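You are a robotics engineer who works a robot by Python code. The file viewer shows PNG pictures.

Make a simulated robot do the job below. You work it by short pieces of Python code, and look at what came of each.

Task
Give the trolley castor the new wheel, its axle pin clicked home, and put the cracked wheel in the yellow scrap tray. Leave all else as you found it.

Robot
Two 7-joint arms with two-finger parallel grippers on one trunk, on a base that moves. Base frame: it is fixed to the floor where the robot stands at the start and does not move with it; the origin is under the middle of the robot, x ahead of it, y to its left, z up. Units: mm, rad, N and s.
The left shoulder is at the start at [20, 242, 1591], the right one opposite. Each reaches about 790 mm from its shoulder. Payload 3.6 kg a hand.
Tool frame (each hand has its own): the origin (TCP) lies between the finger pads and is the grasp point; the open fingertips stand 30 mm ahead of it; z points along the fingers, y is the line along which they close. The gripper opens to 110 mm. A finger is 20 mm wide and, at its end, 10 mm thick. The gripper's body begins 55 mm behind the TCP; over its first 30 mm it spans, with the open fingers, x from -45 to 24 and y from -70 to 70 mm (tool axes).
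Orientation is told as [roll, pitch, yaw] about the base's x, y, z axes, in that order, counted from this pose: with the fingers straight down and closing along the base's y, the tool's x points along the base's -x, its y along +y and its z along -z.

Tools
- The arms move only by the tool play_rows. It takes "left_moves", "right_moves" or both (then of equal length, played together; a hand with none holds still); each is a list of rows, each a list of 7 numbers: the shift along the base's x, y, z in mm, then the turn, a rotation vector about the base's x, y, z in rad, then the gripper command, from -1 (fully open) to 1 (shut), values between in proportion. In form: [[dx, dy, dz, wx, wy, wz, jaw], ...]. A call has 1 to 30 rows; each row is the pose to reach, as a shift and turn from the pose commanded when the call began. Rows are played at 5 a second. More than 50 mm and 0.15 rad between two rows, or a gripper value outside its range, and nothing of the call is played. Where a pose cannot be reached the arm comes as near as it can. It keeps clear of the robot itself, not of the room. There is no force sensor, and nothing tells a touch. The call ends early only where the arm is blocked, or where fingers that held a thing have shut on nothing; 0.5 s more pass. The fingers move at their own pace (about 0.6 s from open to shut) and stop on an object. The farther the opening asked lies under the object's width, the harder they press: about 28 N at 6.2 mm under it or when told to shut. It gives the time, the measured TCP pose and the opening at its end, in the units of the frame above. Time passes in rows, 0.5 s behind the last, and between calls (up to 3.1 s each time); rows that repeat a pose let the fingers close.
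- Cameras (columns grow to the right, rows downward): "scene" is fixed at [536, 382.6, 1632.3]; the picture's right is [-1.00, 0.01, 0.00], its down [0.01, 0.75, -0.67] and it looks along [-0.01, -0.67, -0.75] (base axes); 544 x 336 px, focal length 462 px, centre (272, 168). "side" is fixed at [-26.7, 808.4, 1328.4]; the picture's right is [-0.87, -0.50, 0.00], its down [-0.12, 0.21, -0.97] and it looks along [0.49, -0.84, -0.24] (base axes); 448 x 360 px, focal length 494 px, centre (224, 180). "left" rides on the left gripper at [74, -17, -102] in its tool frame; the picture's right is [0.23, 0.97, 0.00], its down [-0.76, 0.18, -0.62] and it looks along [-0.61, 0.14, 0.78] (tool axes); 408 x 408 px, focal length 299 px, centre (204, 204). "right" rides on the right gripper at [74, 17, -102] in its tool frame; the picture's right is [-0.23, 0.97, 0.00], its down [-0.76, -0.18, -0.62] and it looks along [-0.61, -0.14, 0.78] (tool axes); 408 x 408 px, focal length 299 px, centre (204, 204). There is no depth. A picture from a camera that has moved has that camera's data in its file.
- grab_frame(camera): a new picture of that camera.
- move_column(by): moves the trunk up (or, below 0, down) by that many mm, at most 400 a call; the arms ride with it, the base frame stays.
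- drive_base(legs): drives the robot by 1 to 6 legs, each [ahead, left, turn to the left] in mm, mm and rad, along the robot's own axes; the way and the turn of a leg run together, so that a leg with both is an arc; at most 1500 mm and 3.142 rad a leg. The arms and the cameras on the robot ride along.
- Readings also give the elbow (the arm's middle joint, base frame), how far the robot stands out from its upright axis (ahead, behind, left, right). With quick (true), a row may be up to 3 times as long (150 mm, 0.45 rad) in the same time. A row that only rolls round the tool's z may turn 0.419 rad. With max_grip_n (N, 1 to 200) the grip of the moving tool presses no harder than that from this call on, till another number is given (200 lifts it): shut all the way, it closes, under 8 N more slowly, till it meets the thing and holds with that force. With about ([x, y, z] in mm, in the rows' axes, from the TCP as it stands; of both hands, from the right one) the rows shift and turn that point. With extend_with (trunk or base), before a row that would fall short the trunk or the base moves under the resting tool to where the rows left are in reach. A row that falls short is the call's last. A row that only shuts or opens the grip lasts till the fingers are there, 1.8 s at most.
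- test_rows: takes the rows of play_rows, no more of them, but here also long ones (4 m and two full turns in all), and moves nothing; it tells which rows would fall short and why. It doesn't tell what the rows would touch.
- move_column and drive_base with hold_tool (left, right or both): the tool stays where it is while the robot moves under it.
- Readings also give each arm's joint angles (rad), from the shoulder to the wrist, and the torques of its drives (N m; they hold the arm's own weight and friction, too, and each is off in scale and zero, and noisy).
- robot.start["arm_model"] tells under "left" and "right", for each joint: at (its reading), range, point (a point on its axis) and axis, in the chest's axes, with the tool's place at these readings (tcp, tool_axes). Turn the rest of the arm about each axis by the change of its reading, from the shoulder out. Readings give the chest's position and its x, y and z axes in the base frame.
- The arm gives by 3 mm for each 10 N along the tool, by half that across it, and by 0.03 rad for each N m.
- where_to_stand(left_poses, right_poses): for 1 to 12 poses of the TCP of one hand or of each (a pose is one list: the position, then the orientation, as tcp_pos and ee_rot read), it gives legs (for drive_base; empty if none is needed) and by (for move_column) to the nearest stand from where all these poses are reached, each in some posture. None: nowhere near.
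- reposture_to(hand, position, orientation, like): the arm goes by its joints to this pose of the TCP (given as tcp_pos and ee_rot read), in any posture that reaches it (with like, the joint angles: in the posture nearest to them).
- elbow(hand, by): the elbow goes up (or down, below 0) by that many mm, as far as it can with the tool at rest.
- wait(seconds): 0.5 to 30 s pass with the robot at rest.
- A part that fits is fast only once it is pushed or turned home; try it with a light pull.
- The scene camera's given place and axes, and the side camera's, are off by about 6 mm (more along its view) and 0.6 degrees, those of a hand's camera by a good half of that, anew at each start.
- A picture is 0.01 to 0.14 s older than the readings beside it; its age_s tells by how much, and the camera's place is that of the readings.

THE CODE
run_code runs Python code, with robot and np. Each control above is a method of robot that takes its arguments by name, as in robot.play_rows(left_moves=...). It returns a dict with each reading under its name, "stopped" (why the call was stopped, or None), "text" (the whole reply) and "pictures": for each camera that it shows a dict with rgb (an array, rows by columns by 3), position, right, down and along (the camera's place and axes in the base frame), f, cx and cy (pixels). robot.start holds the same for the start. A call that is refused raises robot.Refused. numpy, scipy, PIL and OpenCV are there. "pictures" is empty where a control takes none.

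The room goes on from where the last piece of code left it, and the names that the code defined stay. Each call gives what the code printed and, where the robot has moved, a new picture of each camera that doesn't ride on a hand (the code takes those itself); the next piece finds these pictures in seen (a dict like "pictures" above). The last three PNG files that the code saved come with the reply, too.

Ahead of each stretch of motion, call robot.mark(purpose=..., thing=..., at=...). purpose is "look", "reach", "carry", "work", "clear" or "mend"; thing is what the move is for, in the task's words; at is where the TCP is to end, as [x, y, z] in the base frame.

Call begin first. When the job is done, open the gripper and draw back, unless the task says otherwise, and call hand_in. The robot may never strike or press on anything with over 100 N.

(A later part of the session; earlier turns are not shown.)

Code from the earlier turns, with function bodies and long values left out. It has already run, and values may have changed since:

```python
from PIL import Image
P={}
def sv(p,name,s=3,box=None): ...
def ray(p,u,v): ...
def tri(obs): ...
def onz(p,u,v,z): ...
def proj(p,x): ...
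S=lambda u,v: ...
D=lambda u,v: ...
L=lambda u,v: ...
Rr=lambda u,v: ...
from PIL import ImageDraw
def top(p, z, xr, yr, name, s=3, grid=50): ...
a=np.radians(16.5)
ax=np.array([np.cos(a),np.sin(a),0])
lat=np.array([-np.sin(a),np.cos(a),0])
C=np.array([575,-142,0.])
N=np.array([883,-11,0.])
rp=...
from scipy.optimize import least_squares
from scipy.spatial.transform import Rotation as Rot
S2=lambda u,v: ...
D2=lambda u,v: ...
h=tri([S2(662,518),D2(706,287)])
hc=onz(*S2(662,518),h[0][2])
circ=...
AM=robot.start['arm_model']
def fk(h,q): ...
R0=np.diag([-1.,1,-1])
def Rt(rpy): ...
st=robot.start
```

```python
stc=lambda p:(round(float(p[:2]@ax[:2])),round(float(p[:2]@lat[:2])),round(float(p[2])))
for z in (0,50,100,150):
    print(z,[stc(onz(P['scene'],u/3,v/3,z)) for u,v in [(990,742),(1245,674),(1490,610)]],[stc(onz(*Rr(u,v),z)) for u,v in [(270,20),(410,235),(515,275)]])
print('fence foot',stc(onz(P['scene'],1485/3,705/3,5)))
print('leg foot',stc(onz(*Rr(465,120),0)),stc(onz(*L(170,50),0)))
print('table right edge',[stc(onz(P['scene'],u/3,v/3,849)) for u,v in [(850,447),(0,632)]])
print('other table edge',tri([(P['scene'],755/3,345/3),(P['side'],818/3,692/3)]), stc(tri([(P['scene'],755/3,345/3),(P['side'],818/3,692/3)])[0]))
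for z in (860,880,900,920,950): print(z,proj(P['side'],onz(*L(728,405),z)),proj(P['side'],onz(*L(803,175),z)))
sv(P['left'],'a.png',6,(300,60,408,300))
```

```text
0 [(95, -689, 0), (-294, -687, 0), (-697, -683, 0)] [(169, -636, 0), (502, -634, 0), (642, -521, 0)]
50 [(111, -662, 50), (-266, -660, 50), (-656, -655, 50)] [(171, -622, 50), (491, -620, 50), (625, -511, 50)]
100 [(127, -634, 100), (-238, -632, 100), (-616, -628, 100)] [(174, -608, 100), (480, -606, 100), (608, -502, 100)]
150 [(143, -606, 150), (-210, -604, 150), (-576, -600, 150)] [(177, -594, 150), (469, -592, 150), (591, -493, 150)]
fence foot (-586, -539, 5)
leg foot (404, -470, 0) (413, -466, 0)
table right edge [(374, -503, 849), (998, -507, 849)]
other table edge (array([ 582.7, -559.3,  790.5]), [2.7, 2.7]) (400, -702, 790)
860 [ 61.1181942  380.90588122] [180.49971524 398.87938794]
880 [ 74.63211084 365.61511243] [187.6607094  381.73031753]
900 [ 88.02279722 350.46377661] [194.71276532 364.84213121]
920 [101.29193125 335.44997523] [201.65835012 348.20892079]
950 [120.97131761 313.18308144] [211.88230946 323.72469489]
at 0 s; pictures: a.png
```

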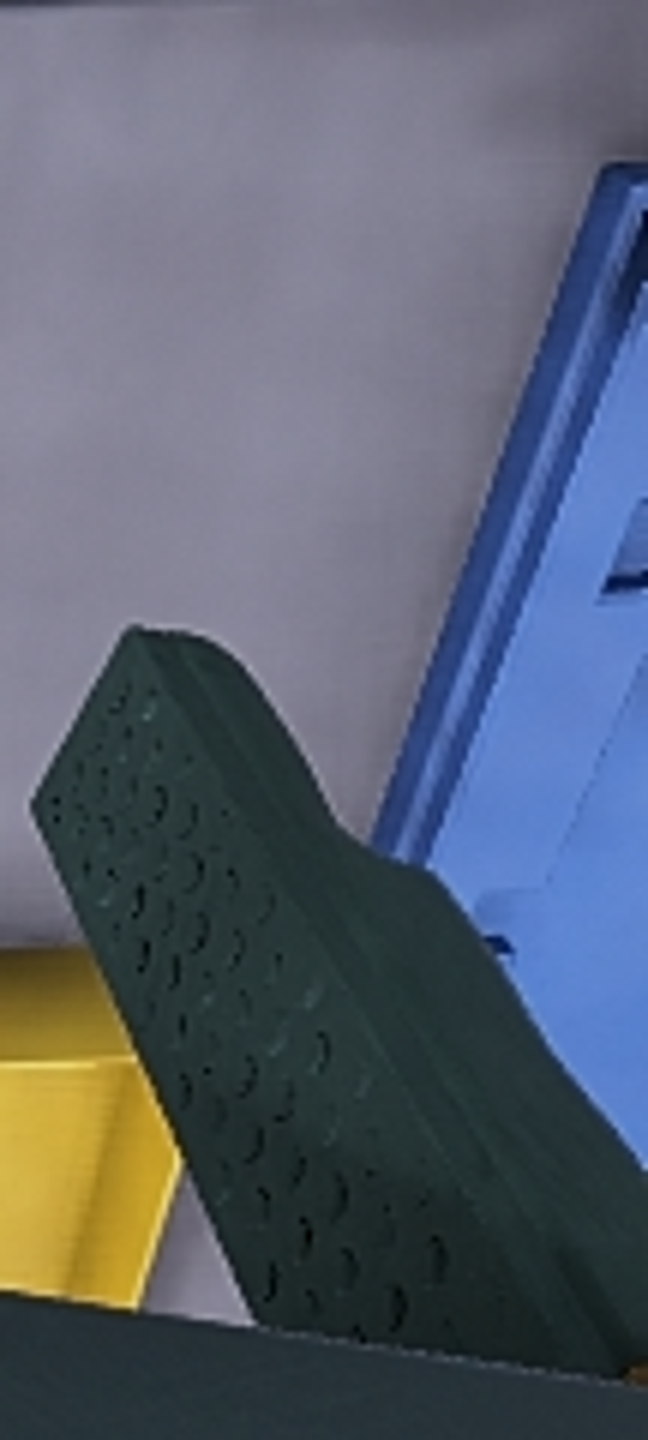

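```python
def sim_test(hand,poses,stand,drop):
    bx,by,hd=stand;Rz=Rot.from_euler('z',-hd).as_matrix();rows=[]
    for p,yaw in poses:
        q=Rz@(np.array(p,float)-[bx,by,0])+[0,0,drop]
        rows.append(list(q-st[hand+'_tcp_pos'])+[0,0,yaw-hd,0])
    return robot.test_rows(**{hand+'_moves':rows})['text']
u=lambda d:np.array([np.cos(np.radians(d)),np.sin(np.radians(d)),0])
for stand,drop in [((165,40,-0.55),340),((150,40,-0.55),340),((140,30,-0.55),360)]:
    psi=0;y=np.radians(psi-90)
    lp=[(C-87*u(psi)+[0,0,1050],y),(C-87*u(psi)+[0,0,952],y),(C-87*u(psi)-150*u(0)+[0,0,952],y),((420,0,1020),y),((626,247,1000),y),((626,247,915),y),((626,247,1000),y),
        (N-87*u(-23)+[0,0,1000],np.radians(-113)),(N-87*u(-23)+[0,0,912],np.radians(-113)),(N-87*u(-23)+[0,0,1070],np.radians(-113)),((420,0,1070),y),(C-87*u(psi)-150*u(0)+[0,0,952],y)]
    print(stand,drop,sim_test('left',lp,stand,drop))
    print(sim_test('right',[((575,-142,1090),0),((575,-142,975),0),((575,-142,1090),0),((290,-360,1090),-0.55)],stand,drop))
    print(sim_test('right',[((575,-142,1090),0),((575,-142,975),0),((575,-142,1090),0)],(0,0,0),drop))
```

```text
(165, 40, -0.55) 340 left hand would fall short: row 4, 5, 12 (row 4: the arm would meet the robot's body; short by 174.0 mm and 0.0 rad; another posture of the arm reaches the last pose; with extend_with the robot looks for a place from which the rows are in reach)
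every row is in reach
every row is in reach
(150, 40, -0.55) 340 every row is in reach
every row is in reach
every row is in reach
(140, 30, -0.55) 360 every row is in reach
every row is in reach
every row is in reach
at 0 s; pictures: scene, side
```

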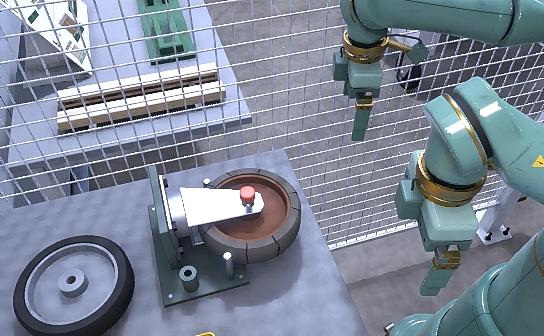

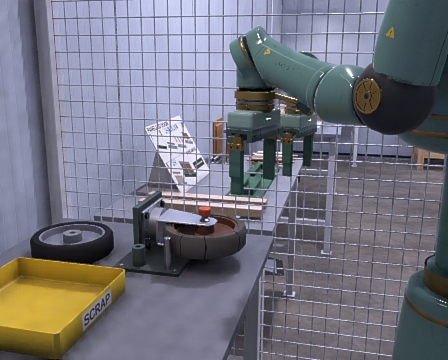

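```python
robot.mark(purpose='reach',thing='axle pin',at=[575,-142,982])
st=robot.move_column(by=-360,hold_tool='both');print(st['text'])
```

```text
time: 0.8
left_tcp_pos: [342.9, 66.8, 1144.5]
left_ee_rot: [0.001, 0.002, 0.001]
left_gripper_width: 109.9
left_joint angles: [0.148, -0.077, -0.496, 1.676, 0.867, -2.334, 1.365]
left_joint torques: [9.1, -3.6, -0.03, 5.34, -0.04, 0.21, -0.07]
left_elbow: [90.2, 206.3, 1286.9]
left hand out of reach, approached as far as the arm can: row 1
right_tcp_pos: [382.5, -236.6, 1107.1]
right_ee_rot: [0.001, 0.001, 0.001]
right_gripper_width: 110.1
right_joint angles: [0.14, -0.073, 0.061, 1.585, 0.651, -2.129, 0.672]
right_joint torques: [6.65, 0.68, -0.66, 4.62, -0.08, 0.04, -0.1]
right_elbow: [93.8, -218.1, 1286.7]
trunk travel left (down, up): [-700.0, 63.0]
robot x, y, heading: [3.0, -0.8, 0.002]
stands out: [440.0, 270.0, 299.0, 306.0]
chest position: [0.1, -1.4, 1588.2]
chest axes: [[1.0, 0.0, -0.0014], [0.0, 1.0, 0.0], [0.0014, 0.0, 1.0]]
at 1 s; pictures: scene, side
```

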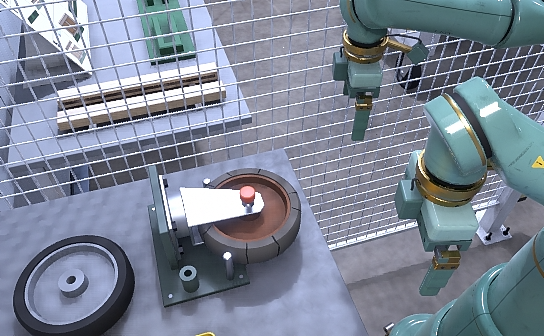

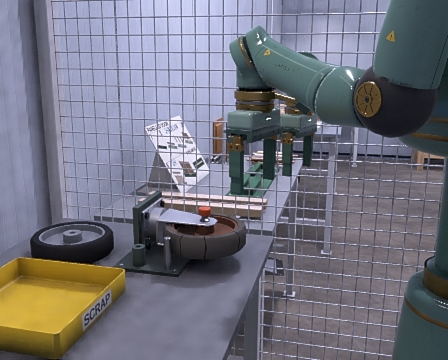

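```python
print(st['stopped'])
for h in ('left','right'):
    for dz in (30,100,200,300,360):
        print(h,dz,robot.test_rows(**{h+'_moves':[[0,0,dz,0,0,0,-1]]})['text'])
def ik(h,p,R,q0,w=0.5,marg=0.1):
    rg=np.array(AM[h]['range']);q0=np.clip(q0,rg[:,0]+marg+1e-3,rg[:,1]-marg-1e-3)
    def f(q):
        t,Rq,_=fk(h,q)
        return np.r_[t-p,300*Rot.from_matrix(Rq@R.T).as_rotvec(),w*(q-q0)]
    s=least_squares(f,q0,bounds=(rg[:,0]+marg,rg[:,1]-marg))
    return s.x,np.linalg.norm(s.fun[:6])
def follow(h,poses,stand,zc,q,n=8):
    bx,by,hd=stand;Rz=Rot.from_euler('z',hd).as_matrix();o=np.array([bx,by,zc]);q=np.array(q)
    for p,rpy in poses:
        p1=Rz.T@(np.array(p,float)-o);R1=Rz.T@Rt(rpy);p0,R0_,_=fk(h,q);rv=Rot.from_matrix(R1@R0_.T).as_rotvec()
        for k in range(1,n+1):
            q,e=ik(h,p0+(p1-p0)*k/n,Rot.from_rotvec(rv*k/n).as_matrix()@R0_,q)
        el=Rz@fk(h,q)[2][3]+o
        print(h,np.round(p),q.round(2),'err',round(e,1),'elbow',el.round(),stc(el))
    return q
q=follow('right',[((382,-236,1107),(0,0,0)),((575,-142,1080),(0,0,0)),((575,-142,980),(0,0,0)),((575,-142,1070),(0,0,0)),((340,-270,1050),(0,0,0))],(0,0,0),1231,st['right_joint angles'])
q=follow('left',[((343,67,1144),(0,0,0))],(0,0,0),1231,st['left_joint angles'])
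q=follow('left',[(p,(0,0,y)) for p,y in lp],(140,30,-0.55),1231,st['left_joint angles'])
```

```text
None
left 30 every row is in reach
left 100 every row is in reach
left 200 every row is in reach
left 300 every row is in reach
left 360 every row is in reach
right 30 every row is in reach
right 100 every row is in reach
right 200 every row is in reach
right 300 every row is in reach
right 360 every row is in reach
right [ 382 -236 1107] [ 0.56 -0.3   0.23  1.94  0.63 -2.76  0.73] err 168.8 elbow [ 204. -155.  993.] (151, -207, 993)
right [ 575 -142 1080] [ 1.25 -0.3   0.28  0.82  0.8  -2.76  1.22] err 8.2 elbow [ 314. -157. 1164.] (256, -239, 1164)
right [ 575 -142  980] [ 1.03 -0.23  0.07  0.88  0.77 -2.47  1.06] err 0.0 elbow [ 296. -174. 1100.] (234, -251, 1100)
right [ 575 -142 1070] [ 1.22 -0.3   0.26  0.85  0.81 -2.76  1.22] err 5.8 elbow [ 311. -156. 1154.] (254, -238, 1154)
right [ 340 -270 1050] [ 0.27 -0.3   0.24  2.21  0.69 -2.76  0.67] err 141.5 elbow [ 128. -156.  950.] (79, -186, 950)
left [ 343   67 1144] [ 0.3  -0.3  -0.42  2.11  0.96 -2.76  1.51] err 207.7 elbow [133. 138. 958.] (167, 94, 958)
left [ 488. -142. 1050.] [ 0.54 -0.3  -0.42  1.65  1.17 -2.76  0.67] err 124.8 elbow [378.  46. 993.] (375, -63, 993)
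left [ 488. -142.  952.] [ 0.37 -0.3  -0.39  1.69  1.06 -2.76  0.58] err 58.1 elbow [342.  69. 966.] (347, -31, 966)
left [ 338. -142.  952.] [ 0.01 -0.3  -0.78  2.    0.94 -2.76  0.83] err 73.1 elbow [244. 118. 940.] (267, 44, 940)
left [ 420    0 1020] [-0.22 -0.3  -0.46  2.41  0.67 -2.76  0.24] err 123.8 elbow [194. 157. 939.] (231, 96, 939)
left [ 626  247 1000] [ 0.98 -0.3   1.14  2.11  0.03 -2.76 -1.41] err 0.0 elbow [ 471.   33. 1072.] (461, -102, 1072)
left [626 247 915] [ 0.72 -0.3   1.13  2.03  0.21 -2.59 -1.35] err 0.0 elbow [ 428.   58. 1010.] (427, -66, 1010)
left [ 626  247 1000] [ 0.98 -0.3   1.14  2.11  0.03 -2.76 -1.41] err 0.0 elbow [ 471.   33. 1072.] (461, -102, 1072)
left [ 803.   23. 1000.] [ 1.14 -0.12  0.7   0.96  0.2  -2.41 -1.  ] err 0.0 elbow [ 523.   57. 1122.] (518, -94, 1122)
left [803.  23. 912.] [ 1.01 -0.05  0.59  0.83  0.21 -2.13 -1.08] err 0.0 elbow [ 520.   82. 1085.] (522, -69, 1085)
left [ 803.   23. 1070.] [ 1.3  -0.15  0.79  0.96  0.16 -2.57 -0.94] err 0.0 elbow [ 530.   43. 1167.] (520, -109, 1167)
left [ 420    0 1070] [-0.18 -0.3  -0.51  2.41  0.63 -2.76  0.26] err 163.8 elbow [205. 149. 938.] (239, 85, 938)
left [ 338. -142.  952.] [ 0.01 -0.3  -0.78  2.    0.94 -2.76  0.83] err 73.1 elbow [244. 118. 940.] (267, 44, 940)
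at 1 s; pictures: scene, side
```

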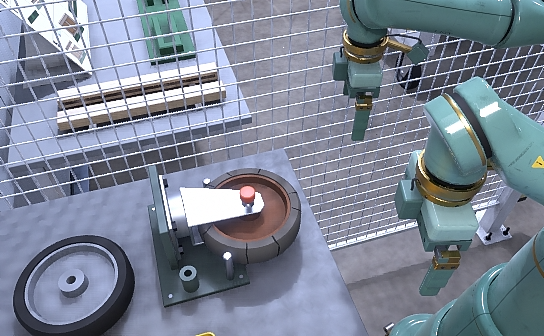

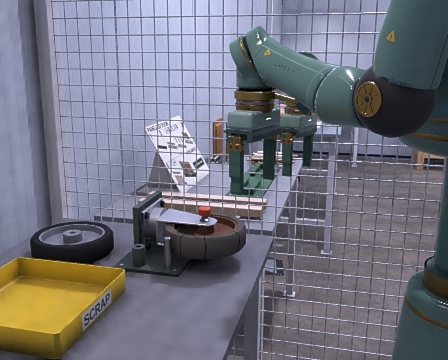

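```python
def ikj2(h,p,R,j2,q0):
    def f(x):
        q=np.r_[x[0],j2,x[1:]];t,Rq,_=fk(h,q)
        return np.r_[t-p,300*Rot.from_matrix(Rq@R.T).as_rotvec()]
    s=least_squares(f,np.r_[q0[0],q0[2:]],max_nfev=30);return np.r_[s.x[0],j2,s.x[1:]],np.linalg.norm(s.fun)
def fam(h,p,rpy,stand,zc,j2s=(-0.1,0.2,0.5,0.8,1.1,1.4)):
    bx,by,hd=stand;Rz=Rot.from_euler('z',hd).as_matrix();o=np.array([bx,by,zc])
    p1=Rz.T@(np.array(p,float)-o);R1=Rz.T@Rt(rpy);out=[]
    for j2 in j2s:
        q0=np.array(AM[h]['at']);q0[0]=0.5;q0[2]=-0.4 if h=='left' else 0.3; q0[3]=1.2
        q,e=ikj2(h,p1,R1,j2,q0)
        if e<1: out.append(f"{j2}:J6 {q[5]:.2f} J4 {q[3]:.1f} el{stc(Rz@fk(h,q)[2][3]+o)}")
    print(h,np.round(p),zc,' | '.join(out))
for stand in [(140,30,-0.55)]:
  for zc in (1440,1380,1320):
    fam('right',(575,-142,980),(0,0,-0.3),stand,zc);fam('right',(575,-142,1070),(0,0,-0.3),stand,zc);fam('right',(300,-360,1000),(0,0,-0.55),stand,zc)
    fam('left',(488,-142,952),(0,0,-1.57),stand,zc);fam('left',(338,-142,952),(0,0,-1.57),stand,zc);fam('left',(803,23,912),(0,0,-1.97),stand,zc)
```

```text
right [ 575 -142  980] 1440 
right [ 575 -142 1070] 1440 
right [ 300 -360 1000] 1440 -0.1:J6 -2.40 J4 1.9 el(24, -198, 1131) | 0.2:J6 -2.37 J4 1.9 el(-39, -256, 1135) | 0.5:J6 -2.16 J4 1.9 el(-84, -328, 1167) | 0.8:J6 -1.78 J4 1.9 el(-100, -413, 1236)
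left [ 488 -142  952] 1440 -0.1:J6 -1.98 J4 1.3 el(385, 11, 1157) | 0.2:J6 -1.55 J4 1.3 el(518, -16, 1236)
left [ 338 -142  952] 1440 -0.1:J6 -2.08 J4 1.5 el(338, 52, 1138)
left [803  23 912] 1440 
right [ 575 -142  980] 1380 
right [ 575 -142 1070] 1380 
right [ 300 -360 1000] 1380 -0.1:J6 -3.00 J4 2.0 el(36, -211, 1074) | 0.2:J6 -3.40 J4 2.0 el(-28, -270, 1078) | 0.5:J6 -3.77 J4 2.0 el(-77, -338, 1111) | 0.8:J6 -4.21 J4 2.0 el(-103, -412, 1177)
left [ 488 -142  952] 1380 -0.1:J6 -2.30 J4 1.5 el(387, 9, 1099) | 0.2:J6 -1.98 J4 1.5 el(502, 5, 1150)
left [ 338 -142  952] 1380 -0.1:J6 -2.41 J4 1.7 el(345, 44, 1081)
left [803  23 912] 1380 
right [ 575 -142  980] 1320 
right [ 575 -142 1070] 1320 
right [ 300 -360 1000] 1320 0.8:J6 -3.93 J4 2.1 el(-97, -422, 1126)
left [ 488 -142  952] 1320 -0.1:J6 -2.68 J4 1.6 el(398, -3, 1047) | 0.2:J6 -2.26 J4 1.6 el(508, 0, 1097)
left [ 338 -142  952] 1320 -0.1:J6 -2.90 J4 1.8 el(364, 22, 1030)
left [803  23 912] 1320 0.2:J6 -1.68 J4 0.4 el(561, -28, 1177)
at 1 s; pictures: none, as the robot has not moved
```

```python
def swiv(h,pts):
    s,e,w=pts[1],pts[3],pts[5];n=(w-s)/np.linalg.norm(w-s)
    dn=np.array([0,0,-1.]);dn=dn-n*(dn@n);dn/=np.linalg.norm(dn);out=np.cross(n,dn)*(1 if h=='left' else -1)
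    return np.arctan2((e-s)@out,(e-s)@dn)
def iks(h,p,R,sw,q0):
    rg=np.array(AM[h]['range'])
    def f(q):
        t,Rq,pts=fk(h,q)
        return np.r_[t-p,300*Rot.from_matrix(Rq@R.T).as_rotvec(),200*(swiv(h,pts)-sw)]
    s=least_squares(f,np.clip(q0,rg[:,0]+.02,rg[:,1]-.02),bounds=(rg[:,0],rg[:,1]),max_nfev=30);return s.x,np.linalg.norm(s.fun)
def fam(h,p,rpy,stand,zc,sws=(0,20,40,60,80)):
    bx,by,hd=stand;Rz=Rot.from_euler('z',hd).as_matrix();o=np.array([bx,by,zc])
    p1=Rz.T@(np.array(p,float)-o);R1=Rz.T@Rt(rpy);out=[]
    for sw in sws:
        q0=np.array(AM[h]['at']);q0[0]=0.5;q0[3]=1.2
        q,e=iks(h,p1,R1,np.radians(sw),q0)
        if e<1: out.append(f"{sw}:J2 {q[1]:.2f} J6 {q[5]:.2f} el{stc(Rz@fk(h,q)[2][3]+o)}")
    print(h,np.round(p),zc,' | '.join(out))
print([np.degrees(swiv(h,fk(h,st[h+'_joint angles'])[2])) for h in ('left','right')])
stand=(140,30,-0.55)
for zc in (1380,1290):
    fam('right',(575,-142,980),(0,0,-0.3),stand,zc);fam('right',(575,-142,1070),(0,0,-0.3),stand,zc);fam('right',(300,-360,1000),(0,0,-0.55),stand,zc)
    fam('left',(488,-142,952),(0,0,-1.57),stand,zc);fam('left',(338,-142,952),(0,0,-1.57),stand,zc);fam('left',(803,23,912),(0,0,-1.97),stand,zc);fam('left',(626,247,1000),(0,0,-1.57),stand,zc)
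for zc in (1340,1290):
    fam('right',(575,-142,980),(0,0,0),(0,0,0),zc);fam('right',(575,-142,1070),(0,0,0),(0,0,0),zc);fam('right',(382,-236,1107),(0,0,0),(0,0,0),zc)
print(max(np.linalg.norm(np.subtract(*fk('left',[0,0,0,j,0,0,0])[2][[1,5]])) for j in np.linspace(0.035,0.6,20)))
```

```text
[np.float64(0.2278681165199112), np.float64(-5.9137406132341415)]
right [ 575 -142  980] 1380 20:J2 -0.38 J6 -1.86 el(226, -265, 1208) | 40:J2 -0.31 J6 -1.78 el(226, -287, 1220) | 60:J2 -0.27 J6 -1.67 el(230, -304, 1237) | 80:J2 -0.26 J6 -1.53 el(236, -314, 1259)
right [ 575 -142 1070] 1380 20:J2 -0.35 J6 -2.30 el(226, -279, 1215) | 40:J2 -0.25 J6 -2.16 el(223, -313, 1234) | 60:J2 -0.18 J6 -1.98 el(224, -338, 1263) | 80:J2 -0.16 J6 -1.76 el(229, -353, 1298)
right [ 300 -360 1000] 1380 20:J2 0.28 J6 -2.79 el(-43, -288, 1084) | 40:J2 0.55 J6 -2.44 el(-84, -350, 1120) | 60:J2 0.79 J6 -2.09 el(-103, -409, 1174) | 80:J2 0.94 J6 -1.74 el(-98, -457, 1240)
left [ 488 -142  952] 1380 0:J2 -0.17 J6 -2.31 el(365, 4, 1098) | 20:J2 0.01 J6 -2.24 el(426, 12, 1107) | 40:J2 0.16 J6 -2.07 el(482, 9, 1134) | 60:J2 0.24 J6 -1.84 el(526, -5, 1176) | 80:J2 0.26 J6 -1.57 el(554, -28, 1227)
left [ 338 -142  952] 1380 0:J2 -0.15 J6 -2.42 el(323, 48, 1080) | 20:J2 -0.01 J6 -2.34 el(392, 31, 1090) | 40:J2 0.08 J6 -2.15 el(450, 4, 1120) | 60:J2 0.10 J6 -1.89 el(491, -32, 1166) | 80:J2 0.06 J6 -1.60 el(510, -71, 1222)
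left [803  23 912] 1380 
left [ 626  247 1000] 1380 20:J2 0.33 J6 -2.73 el(435, 193, 1089) | 40:J2 0.59 J6 -2.41 el(469, 256, 1123) | 60:J2 0.86 J6 -2.08 el(509, 299, 1176) | 80:J2 1.14 J6 -1.73 el(550, 317, 1242)
right [ 575 -142  980] 1290 20:J2 -0.35 J6 -2.30 el(226, -279, 1125) | 40:J2 -0.25 J6 -2.16 el(223, -313, 1144) | 60:J2 -0.18 J6 -1.98 el(224, -338, 1173) | 80:J2 -0.16 J6 -1.76 el(229, -353, 1208)
right [ 575 -142 1070] 1290 20:J2 -0.37 J6 -2.76 el(241, -287, 1156) | 40:J2 -0.25 J6 -2.51 el(235, -324, 1178) | 60:J2 -0.17 J6 -2.24 el(231, -352, 1211) | 80:J2 -0.13 J6 -1.97 el(230, -367, 1253)
right [ 300 -360 1000] 1290 60:J2 0.84 J6 -2.41 el(-94, -437, 1115) | 80:J2 1.01 J6 -1.95 el(-100, -475, 1192)
left [ 488 -142  952] 1290 20:J2 -0.00 J6 -2.85 el(439, -8, 1032) | 40:J2 0.17 J6 -2.48 el(501, -6, 1065) | 60:J2 0.28 J6 -2.13 el(548, -13, 1115) | 80:J2 0.31 J6 -1.79 el(577, -29, 1178)
left [ 338 -142  952] 1290 40:J2 0.05 J6 -2.60 el(459, -22, 1049) | 60:J2 0.10 J6 -2.19 el(506, -51, 1105) | 80:J2 0.09 J6 -1.82 el(529, -81, 1173)
left [803  23 912] 1290 0:J2 0.14 J6 -1.91 el(549, -29, 1131) | 20:J2 0.25 J6 -1.88 el(563, -13, 1135) | 40:J2 0.34 J6 -1.81 el(578, 0, 1146) | 60:J2 0.42 J6 -1.70 el(591, 8, 1162) | 80:J2 0.46 J6 -1.57 el(601, 10, 1182)
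left [ 626  247 1000] 1290 60:J2 0.98 J6 -2.39 el(536, 305, 1118) | 80:J2 1.26 J6 -1.94 el(564, 328, 1194)
right [ 575 -142  980] 1340 0:J2 -0.15 J6 -1.95 el(224, -268, 1191) | 20:J2 -0.05 J6 -1.92 el(223, -289, 1195) | 40:J2 0.03 J6 -1.85 el(224, -308, 1205) | 60:J2 0.09 J6 -1.74 el(227, -323, 1221) | 80:J2 0.12 J6 -1.61 el(232, -331, 1241)
right [ 575 -142 1070] 1340 0:J2 -0.15 J6 -2.40 el(229, -268, 1201) | 20:J2 -0.02 J6 -2.35 el(226, -302, 1207) | 40:J2 0.10 J6 -2.22 el(226, -331, 1224) | 60:J2 0.19 J6 -2.04 el(227, -353, 1250) | 80:J2 0.23 J6 -1.84 el(230, -365, 1282)
right [ 382 -236 1107] 1340 60:J2 0.78 J6 -2.57 el(74, -487, 1197) | 80:J2 0.93 J6 -2.05 el(76, -517, 1275)
right [ 575 -142  980] 1290 0:J2 -0.15 J6 -2.21 el(225, -268, 1142) | 20:J2 -0.02 J6 -2.17 el(222, -297, 1147) | 40:J2 0.08 J6 -2.06 el(223, -324, 1162) | 60:J2 0.16 J6 -1.91 el(225, -344, 1185) | 80:J2 0.20 J6 -1.74 el(230, -355, 1213)
right [ 575 -142 1070] 1290 0:J2 -0.16 J6 -2.64 el(238, -269, 1170) | 20:J2 -0.01 J6 -2.57 el(234, -305, 1176) | 40:J2 0.11 J6 -2.39 el(232, -336, 1194) | 60:J2 0.20 J6 -2.18 el(230, -360, 1222) | 80:J2 0.25 J6 -1.96 el(231, -372, 1256)
right [ 382 -236 1107] 1290 60:J2 0.78 J6 -2.78 el(90, -492, 1174) | 80:J2 0.93 J6 -2.15 el(81, -519, 1252)
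602.7342872764935
at 1 s; pictures: none, as the robot has not moved
```

```python
JAW={'left':-1.0,'right':-1.0}
jw=lambda w:float(np.clip(1-w/55,-1,1))
def pose(h): return np.array(st[h+'_tcp_pos'],float),Rot.from_euler('xyz',st[h+'_ee_rot'])
def mkrows(h,wps,n=None,step=40,astep=0.12,rnd=0,ease=True):
    # wps: (pos, rpy|Rot|None, jaw|None); rnd: corner rounding in mm
    p0,r0=pose(h);K=[np.r_[0,0,0,0,0,0,JAW[h]]]
    for p,r,j in wps:
        if r is None: rv=K[-1][3:6]
        else: rv=((r if isinstance(r,Rot) else Rot.from_euler('xyz',r))*r0.inv()).as_rotvec()
        K.append(np.r_[np.array(p,float)-p0,rv,K[-1][6] if j is None else j])
    K=np.array(K);d=np.diff(K,axis=0)
    c=np.r_[0,np.cumsum(np.maximum(np.maximum(np.linalg.norm(d[:,:3],axis=1)/step,np.linalg.norm(d[:,3:6],axis=1)/astep),1e-3))]
    if n is None: n=int(np.ceil(c[-1]))+(2 if ease else 0)
    v=np.ones(n)
    if ease and n>=4: v[0]=v[-1]=0.35; v[1]=v[-2]=0.75
    s=np.cumsum(v)/v.sum()*c[-1];rows=[]
    for x in s:
        w=min(rnd/step,x,c[-1]-x);xs=np.linspace(x-w,x+w,21)
        rows.append([float(np.interp(xs,c,K[:,k]).mean()) for k in range(7)])
    for r in rows: r[6]=float(np.clip(r[6],-1,1))
    return rows
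def brief():
    print('stopped',st['stopped'],'t',st['time'],[l for l in st['text'].split('\n') if 'reach' in l or 'block' in l or 'short' in l])
    for h in ('left','right'): print(h,st[h+'_tcp_pos'],st[h+'_ee_rot'],st[h+'_gripper_width'],'q',st[h+'_joint angles'],'tau',st[h+'_joint torques'],'el',stc(np.array(st[h+'_elbow'])))
    print('chest',st['chest position'],st['robot x, y, heading'])
def play(**kw):
    global st
    st=robot.play_rows(**kw)
    for h in ('left','right'):
        if h+'_moves' in kw: JAW[h]=kw[h+'_moves'][-1][6]
    brief()
F={}
def snap(name,cams):
    for c in cams:
        r=robot.grab_frame(camera=c);p=r['pictures'][c]
        if c in('left','right'): p['tcp']=np.array(st[c+'_tcp_pos']);p['rot']=np.array(st[c+'_ee_rot']);p['w']=st[c+'_gripper_width']
        F[name,c]=p
rows=mkrows('right',[((545,-147,1190),(0,-0.4,0.1),jw(60))])
print(len(rows),robot.test_rows(right_moves=rows)['text'])
robot.mark(purpose='reach',thing='axle pin',at=[570,-142,980])
play(right_moves=rows);snap('r1',['right'])
st=robot.move_column(by=-145);brief();snap('r2',['right','left','scene','side'])
sv(F['r1','right'],'a.png',2.5);sv(F['r2','right'],'b.png',2.5);sv(F['r2','left'],'c.png',2.5)
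```

```text
8 every row is in reach
stopped None t 2.9 []
left [342.9, 67.0, 1144.3] [0.001, 0.0, 0.001] 109.9 q [0.15, -0.077, -0.496, 1.674, 0.867, -2.334, 1.365] tau [8.78, -4.2, 0.34, 5.65, 0.06, 0.07, -0.03] el (144, 169, 1285)
right [545.1, -146.7, 1190.5] [-0.002, -0.397, 0.1] 60.1 q [0.48, -0.094, -0.166, 1.319, 0.471, -1.693, 0.604] tau [9.26, -1.12, 0.07, 5.23, -0.02, 0.22, -0.12] el (120, -253, 1328)
chest [0.1, -1.4, 1588.3] [3.0, -0.8, 0.002]
stopped None t 5.1 []
left [341.3, 66.2, 998.8] [-0.001, 0.0, 0.001] 109.9 q [0.148, -0.079, -0.496, 1.695, 0.869, -2.347, 1.374] tau [9.09, -3.57, 0.0, 5.4, -0.04, 0.18, -0.08] el (145, 170, 1138)
right [544.3, -145.9, 1046.0] [0.0, -0.4, 0.097] 60.1 q [0.478, -0.086, -0.18, 1.351, 0.489, -1.712, 0.623] tau [9.27, -1.08, -0.05, 4.86, -0.09, 0.2, -0.12] el (121, -255, 1180)
chest [6.1, -0.3, 1442.8] [3.0, -0.8, 0.002]
at 5 s; pictures: scene, side, a.png, b.png, c.png
```

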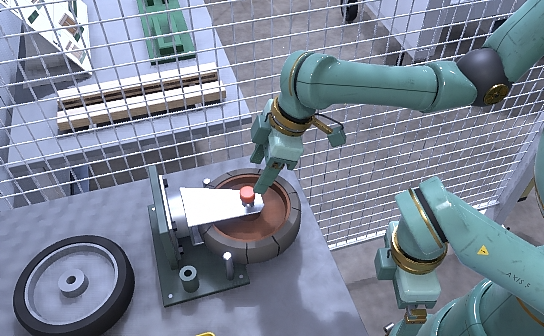

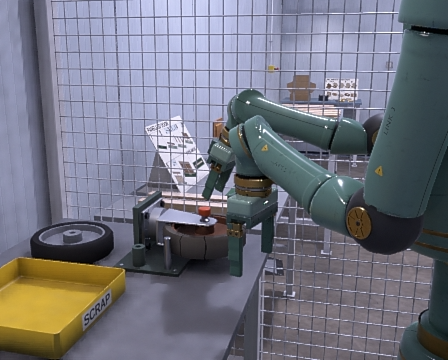

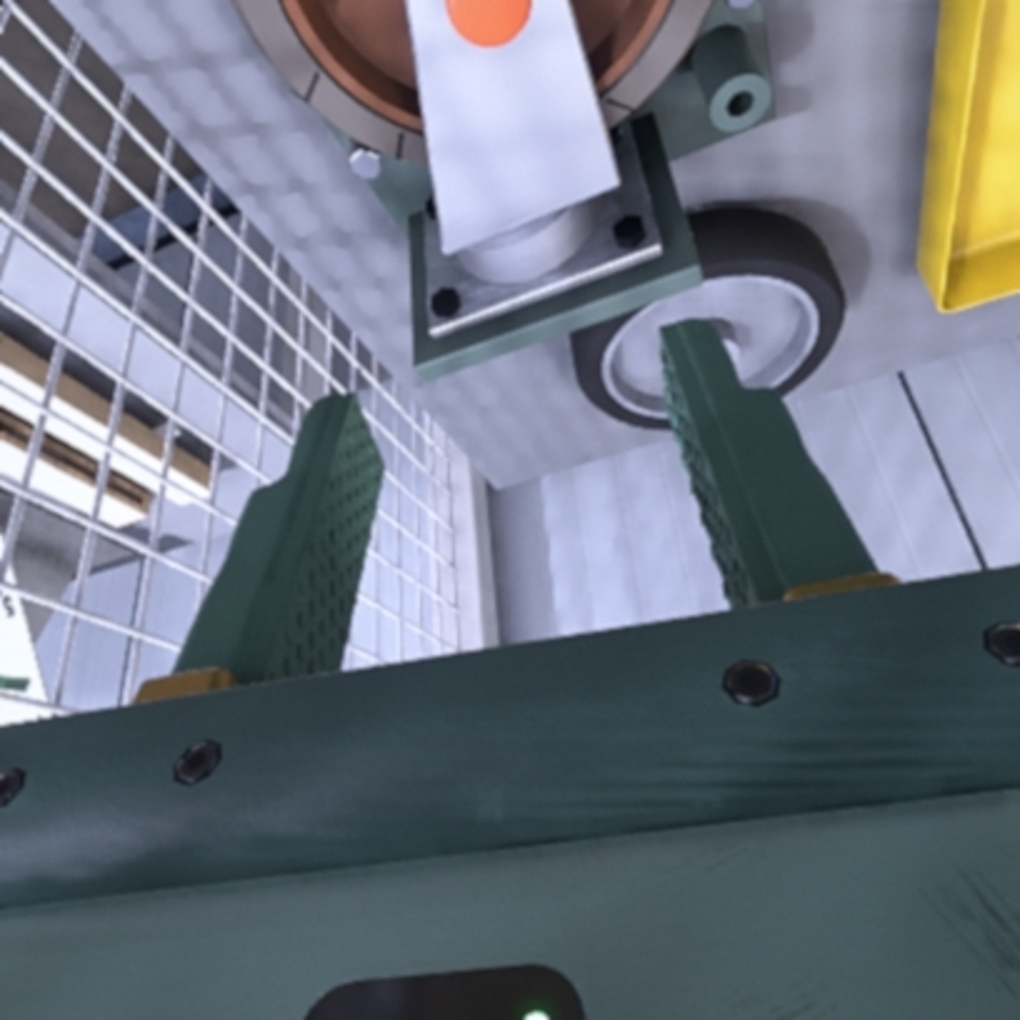

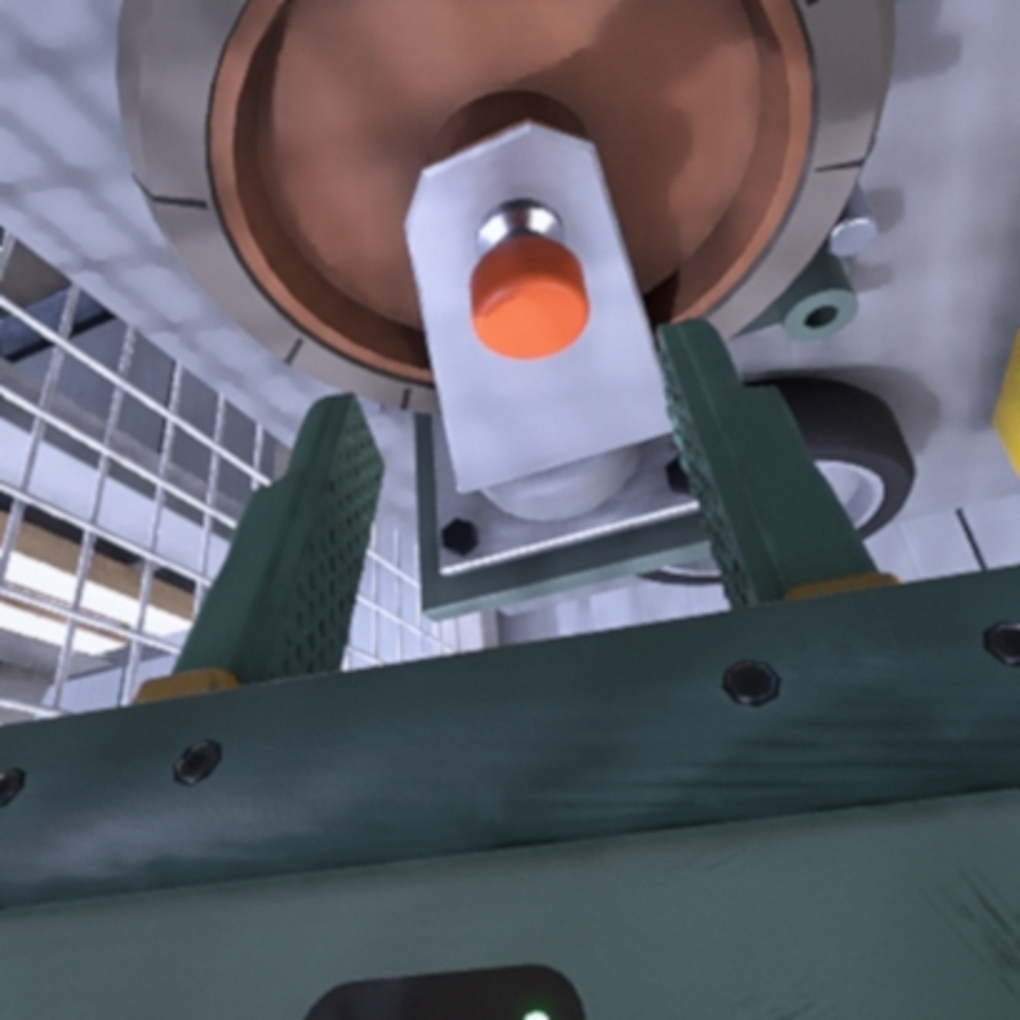

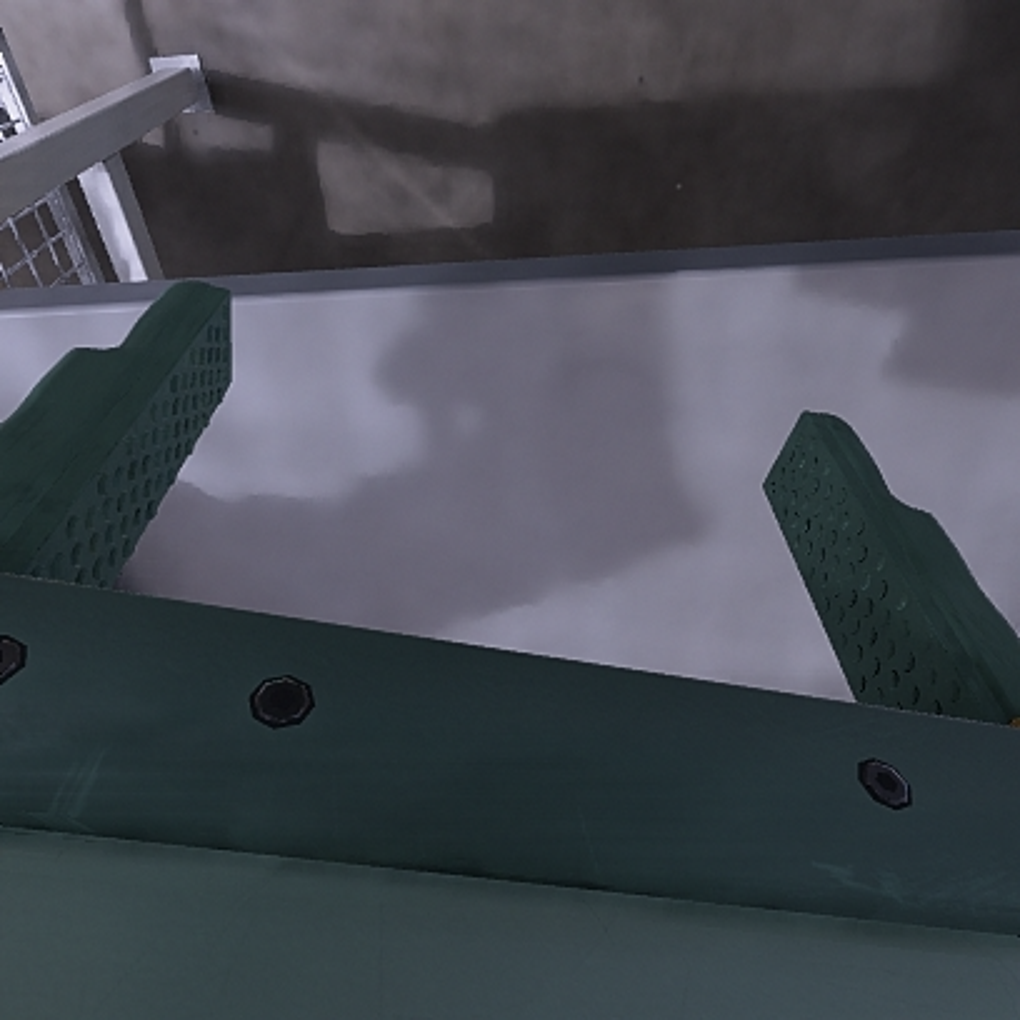

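```python
for c in P: F['0',c]=P[c]
for c in('left','right'):
    P[c]['tcp']=np.array(robot.start[c+'_tcp_pos']);P[c]['rot']=np.array(robot.start[c+'_ee_rot'])
MT={}
for c in('left','right'):
    p=P[c];R=Rt(p['rot']);Rc=np.array([p['right'],p['down'],p['along']]).T
    MT[c]=(R.T@(p['position']-p['tcp']),Rot.from_matrix(R.T@Rc).as_matrix());print(MT[c][0])
OBS=[] # (framekey,name,u,v)
def ob(k,s,d,o=(0,0)):
    for n,(u_,v_) in d.items(): OBS.append((k,n,o[0]+u_/s,o[1]+v_/s))
ob(('0','scene'),8,dict(pin=(900,335),postN=(738,845),postF=(575,247),bush=(424,985),scrL=(284,1166),scrR=(848,1011),plc=(918,1055),upN=(262,655),upF=(163,122),fkN=(430,610),fkF=(362,300),tip=(1035,435)),(135,150))
ob(('0','side'),9,dict(pin=(897,253),postN=(562,522),postF=(1197,331),bush=(301,597),scrL=(149,761),scrR=(627,810),plc=(665,850),upN=(298,255),upF=(510,100),fkN=(470,365),fkF=(580,260)),(105,180))
ob(('0','scene'),3,dict(tab=(850,447)));ob(('0','side'),3,dict(tab=(820,708)))
ob(('0','scene'),10,dict(nhub=(662,518)),(5,228));ob(('0','side'),14,dict(nhub=(706,287)),(22,212))
ob(('0','left'),2,dict(postN=(192,473),scrR=(218,393),plc=(233,376)))
ob(('0','right'),2.5,dict(tab=(315,417),tip=(812,512),v1=(848,521),v2=(752,540),v3=(735,562)))
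ob(('r1','right'),2.5,dict(fkN=(620,185),fkF=(444,254),bush=(740,102),postF=(366,163),upN=(698,266),upF=(415,366),pin=(489,8)))
ob(('r2','right'),2.5,dict(fkF=(459,492),postN=(852,237),bush=(821,315),pin=(531,318),upF=(422,611),tip=(529,123),v1=(594,146),v2=(423,172),v3=(405,225)))
TO=[] # (cam, tool point,u,v)
for c,w,l in [('right',110,[(241,418),(276,485),(793,299),(793,385)]),('right',60.1,[(354,393),(384,465),(658,327)]),('left',110,[(230,290),(231,380),(804,411),(763,486)])]:
    for (x,y),(u_,v_) in zip([(10,-1),(-10,-1),(10,1),(-10,1)],l): TO.append((c,np.array([x,y*w/2,30]),u_/2.5,v_/2.5))
CAMS=['scene','side','left','right'];DL={c:np.zeros(6) for c in CAMS}
def mk(p,o,R): return dict(p,position=o,right=R[:,0],down=R[:,1],along=R[:,2])
def toolcam(c,dl=None):
    d=(dl or DL)[c];return mk(P[c],MT[c][0]+d[:3],Rot.from_rotvec(d[3:]).as_matrix()@MT[c][1])
def cam(k,dl=None,e=np.zeros(6)):
    p=F[k];c=k[1];d=(dl or DL)[c]
    if c in MT:
        R=Rot.from_rotvec(e[3:]).as_matrix()@Rt(p['rot']);return mk(p,p['tcp']+e[:3]+R@(MT[c][0]+d[:3]),R@Rot.from_rotvec(d[3:]).as_matrix()@MT[c][1])
    return mk(p,p['position']+d[:3],Rot.from_rotvec(d[3:]).as_matrix()@np.array([p['right'],p['down'],p['along']]).T)
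SAMEZ=[['fkN','fkF','tip','v1','v2','v3'],['postN','postF'],['upN','upF'],['scrL','scrR']]
def BA(verbose=True):
    global DL,X
    names=sorted({o[1] for o in OBS});hk=sorted({o[0] for o in OBS if o[0][1] in MT})
    x0=np.r_[np.concatenate([DL[c] for c in CAMS]),np.concatenate([tri([(cam(o[0]),o[2],o[3]) for o in OBS if o[1]==n])[0] for n in names]),np.zeros(6*len(hk))]
    def un(x): return {c:x[6*i:6*i+6] for i,c in enumerate(CAMS)},{n:x[24+3*i:27+3*i] for i,n in enumerate(names)},{k:x[24+3*len(names)+6*i:][:6] for i,k in enumerate(hk)}
    def f(x):
        dl,X_,E=un(x);cs={k:cam(k,dl,E.get(k,np.zeros(6))) for k in {o[0] for o in OBS}}
        r=[(proj(cs[k],X_[n])-[u_,v_])/0.5 for k,n,u_,v_ in OBS]
        r+=[(proj(toolcam(c,dl),t)-[u_,v_])/0.8 for c,t,u_,v_ in TO]
        r+=[dl[c]/np.r_[[s]*3,[a_]*3] for c,s,a_ in zip(CAMS,(6,6,3,3),(.008,.008,.005,.005))]
        r+=[E[k]/np.r_[[.3]*3,[.0012]*3] for k in hk]
        for g in SAMEZ:
            z=np.array([X_[n][2] for n in g]);r.append((z-z.mean())/0.3)
        return np.concatenate(r)
    s=least_squares(f,x0,loss='soft_l1',x_scale='jac');DL,X,E=un(s.x)
    if verbose:
        for c in CAMS: print(c,DL[c][:3].round(1),DL[c][3:].round(4))
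        for n in names: print(n,X[n].round(1))
        print('big',[(o[0],o[1],(s.fun[2*i:2*i+2]*.5).round(1)) for i,o in enumerate(OBS) if np.abs(s.fun[2*i:2*i+2]).max()>1.8])
        print('tool',(s.fun[2*len(OBS):][:2*len(TO)]*.8).round(1))
BA()
```

```text
[  75.4179623   -17.82328207 -101.31787394]
[  73.8824262   18.6747076 -100.9075438]
scene [0.8 6.5 1.6] [ 0.0002 -0.0041 -0.0041]
side [0.8 4.4 0.6] [ 0.0008 -0.0015 -0.0012]
left [-3.9 -1.   4.1] [-0.0005 -0.0045 -0.0005]
right [ 1.8 -2.2 -0.5] [-0.0049 -0.0024 -0.002 ]
bush [681.9 -18.  900.9]
fkF [ 708.7 -178.2  945.7]
fkN [682.3 -86.9 945.8]
nhub [885.2  -7.8 902.4]
pin [ 576.8 -138.9  977.3]
plc [575. -24. 854.]
postF [ 660.6 -206.5  930.4]
postN [611.6 -34.5 930.5]
scrL [718.1   3.  857.2]
scrR [592.2 -34.  857.2]
tab [ 501.4 -377.1  842.8]
tip [ 545.4 -133.2  945.7]
upF [ 753.2 -205.1  980.1]
upN [709.2 -53.1 980.1]
v1 [ 554.1 -117.7  945.8]
v2 [ 553.9 -160.4  945.8]
v3 [ 568.4 -168.5  945.7]
big [(('0', 'side'), 'postF', array([-46.6,  -2.6])), (('0', 'side'), 'fkN', array([-1. , -0.4])), (('0', 'right'), 'v2', array([ 0. , -0.9])), (('r1', 'right'), 'bush', array([0.1, 0.9]))]
tool [-0.6 -1.2  1.6  2.4 -0.2 -0.6 -0.4  2.3  0.4 -1.   1.5  1.9 -0.6 -0.3
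  0.4 -1.7 -0.   1.5  0.1 -0.7 -1.1  0.8]
at 5 s; pictures: none, as the robot has not moved
```

```python
for k,p in F.items():
    if k[1] in MT:
        R=Rt(p['rot']);Rc=np.array([p['right'],p['down'],p['along']]).T
        print(k,(R.T@(p['position']-p['tcp'])).round(2),Rot.from_matrix(R.T@Rc@MT[k[1]][1].T).as_rotvec().round(4))
OBS=[o for o in OBS if not(o[0]==('0','side') and o[1]=='postF')]
TO=[(c,t*[0.93,1,1],u_,v_) for c,t,u_,v_ in TO]
BA()
def circ3(c,r,n=(0,0,1),m=72):
    n=np.array(n,float);n/=np.linalg.norm(n);e1=np.cross(n,[0,1,0.]);e1/=np.linalg.norm(e1);e2=np.cross(n,e1);t=np.linspace(0,2*np.pi,m,endpoint=False)
    return np.array(c)+r*(np.outer(np.cos(t),e1)+np.outer(np.sin(t),e2))
def ovl(p,name,sets,s=2.5,box=None):
    box=box or (0,0,p['rgb'].shape[1],p['rgb'].shape[0]);sv(p,name,s,box);im=Image.open(name);d=ImageDraw.Draw(im)
    for i,pts in enumerate(sets):
        for u_,v_ in (proj(p,np.atleast_2d(pts))-box[:2])*s: d.ellipse([u_-1.2,v_-1.2,u_+1.2,v_+1.2],fill=['lime','cyan','yellow','magenta','red','blue','white'][i%7])
    im.save(name)
c=X['pin']*[1,1,0];Z=lambda z:np.array([0,0,z])
ovl(cam(('r2','right')),'a.png',[circ3(c+Z(977),14),circ3(c+Z(958),14),circ3(c+Z(946),12),circ3(c+Z(935),80),circ3(c+Z(932),73),circ3(c+Z(917),71),circ3(c+Z(917),23)],4,(30,0,380,220))
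```

```text
('r1', 'right') [ 74.85  18.64 -99.95] [-0.0016 -0.0012 -0.0002]
('r2', 'right') [  75.09   16.48 -100.8 ] [-0.0022  0.0011 -0.0032]
('r2', 'left') [  73.72  -16.63 -102.38] [-0.0013  0.0004  0.0008]
('0', 'left') [  75.42  -17.82 -101.32] [-0. -0.  0.]
('0', 'right') [  73.88   18.67 -100.91] [-0. -0. -0.]
scene [0.9 6.  1.6] [ 0.0007 -0.0046 -0.0038]
side [1.2 4.8 1.8] [ 0.0022 -0.0017 -0.0019]
left [-4.  -1.   4.4] [-0.0007 -0.0051 -0.0004]
right [ 1.2 -2.3 -0.4] [-0.0055 -0.0021 -0.002 ]
bush [682.3 -17.9 900.9]
fkF [ 709.2 -178.1  945.7]
fkN [682.8 -86.8 945.8]
nhub [885.7  -7.7 902.4]
pin [ 577.3 -138.8  977.3]
plc [575.5 -24.1 853.7]
postF [ 661.2 -206.3  930.6]
postN [611.9 -34.5 930.6]
scrL [718.6   2.9 856.9]
scrR [592.7 -34.  856.9]
tab [ 501.9 -377.2  842.3]
tip [ 545.9 -133.1  945.7]
upF [ 753.6 -204.9  980.2]
upN [709.6 -53.  980.2]
v1 [ 554.6 -117.6  945.7]
v2 [ 554.4 -160.3  945.7]
v3 [ 568.9 -168.4  945.7]
big [(('0', 'side'), 'fkN', array([-1.1, -0.5]))]
tool [-0.5 -0.7  0.6  0.8 -0.1 -0.2 -0.3  0.3  0.5 -0.6  0.7  0.3 -0.5  0.2
  0.3 -0.4 -0.1  0.1 -0.2  0.4 -0.2 -0.3]
at 5 s; pictures: a.png
```

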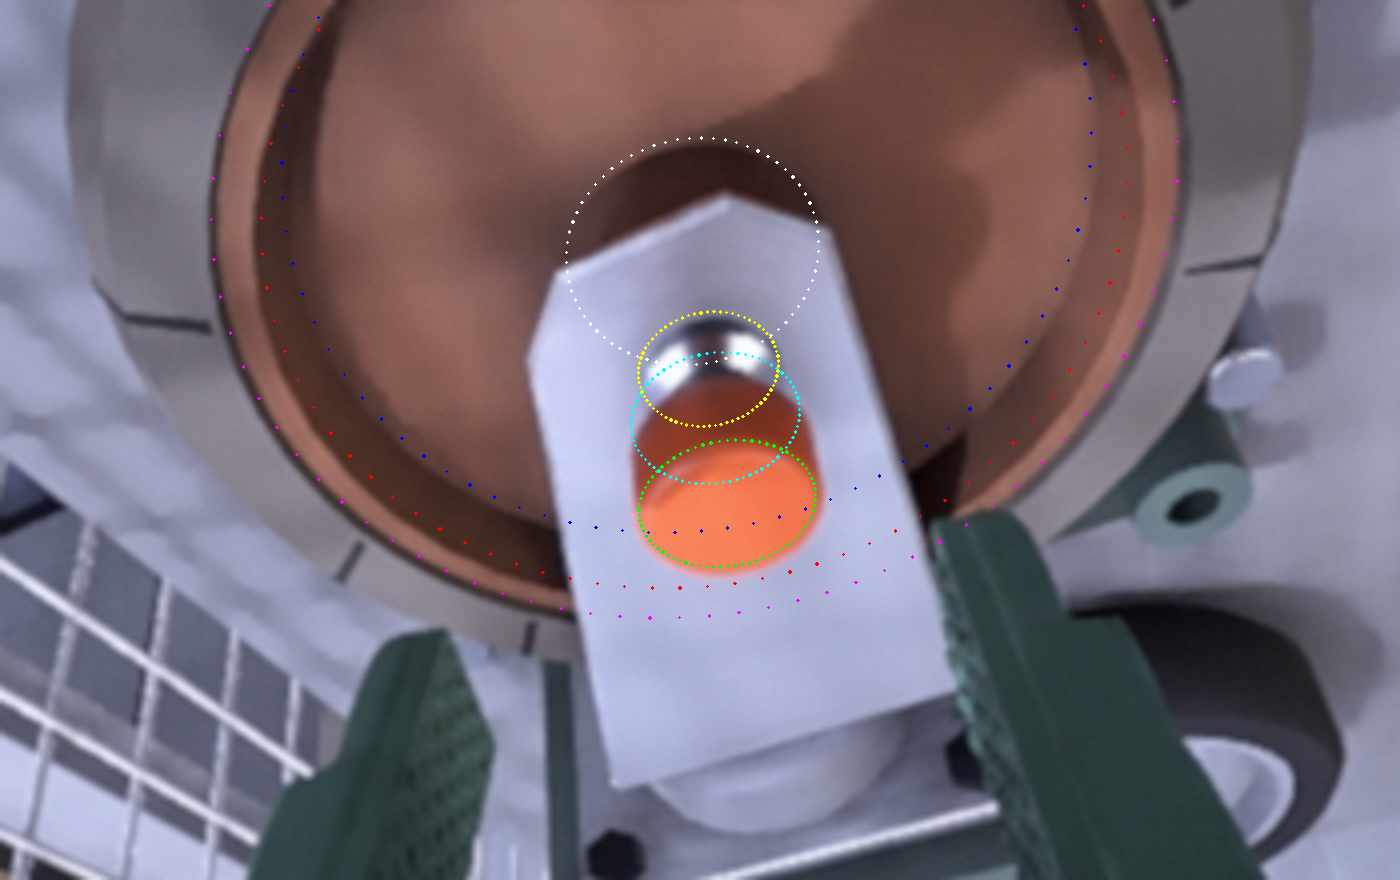

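```python
RP=(0,-0.4,0.1);PH=np.array([577.3,-138.6,969]);G=PH-15*Rt(RP)[:,2]
robot.mark(purpose='reach',thing='axle pin',at=list(G))
play(right_moves=mkrows('right',[(G,RP,jw(48))],n=4));snap('r3',['right','side'])
c=PH*[1,1,0]
ovl(cam(('r3','right')),'a.png',[circ3(c+Z(977),15),circ3(c+Z(961),15),circ3(c+Z(946),11.5),[X[n] for n in('tip','v1','v2','v3')]],5,(90,60,320,290))
sv(F['r3','side'],'b.png',9,(150,160,260,260))
```

```text
stopped None t 6.5 []
left [342.7, 66.9, 998.3] [0.001, 0.0, 0.001] 109.9 q [0.148, -0.077, -0.497, 1.693, 0.869, -2.346, 1.374] tau [8.71, -4.16, 0.36, 5.56, 0.04, 0.12, -0.03] el (147, 170, 1137)
right [570.0, -138.8, 981.7] [-0.004, -0.4, 0.101] 46.9 q [0.585, -0.063, -0.262, 0.97, 0.4, -1.347, 0.55] tau [10.31, -1.65, 0.77, 5.01, -0.09, 0.19, -0.05] el (146, -267, 1194)
chest [6.2, -0.3, 1442.8] [3.0, -0.8, 0.002]
at 7 s; pictures: scene, side, a.png, b.png
```

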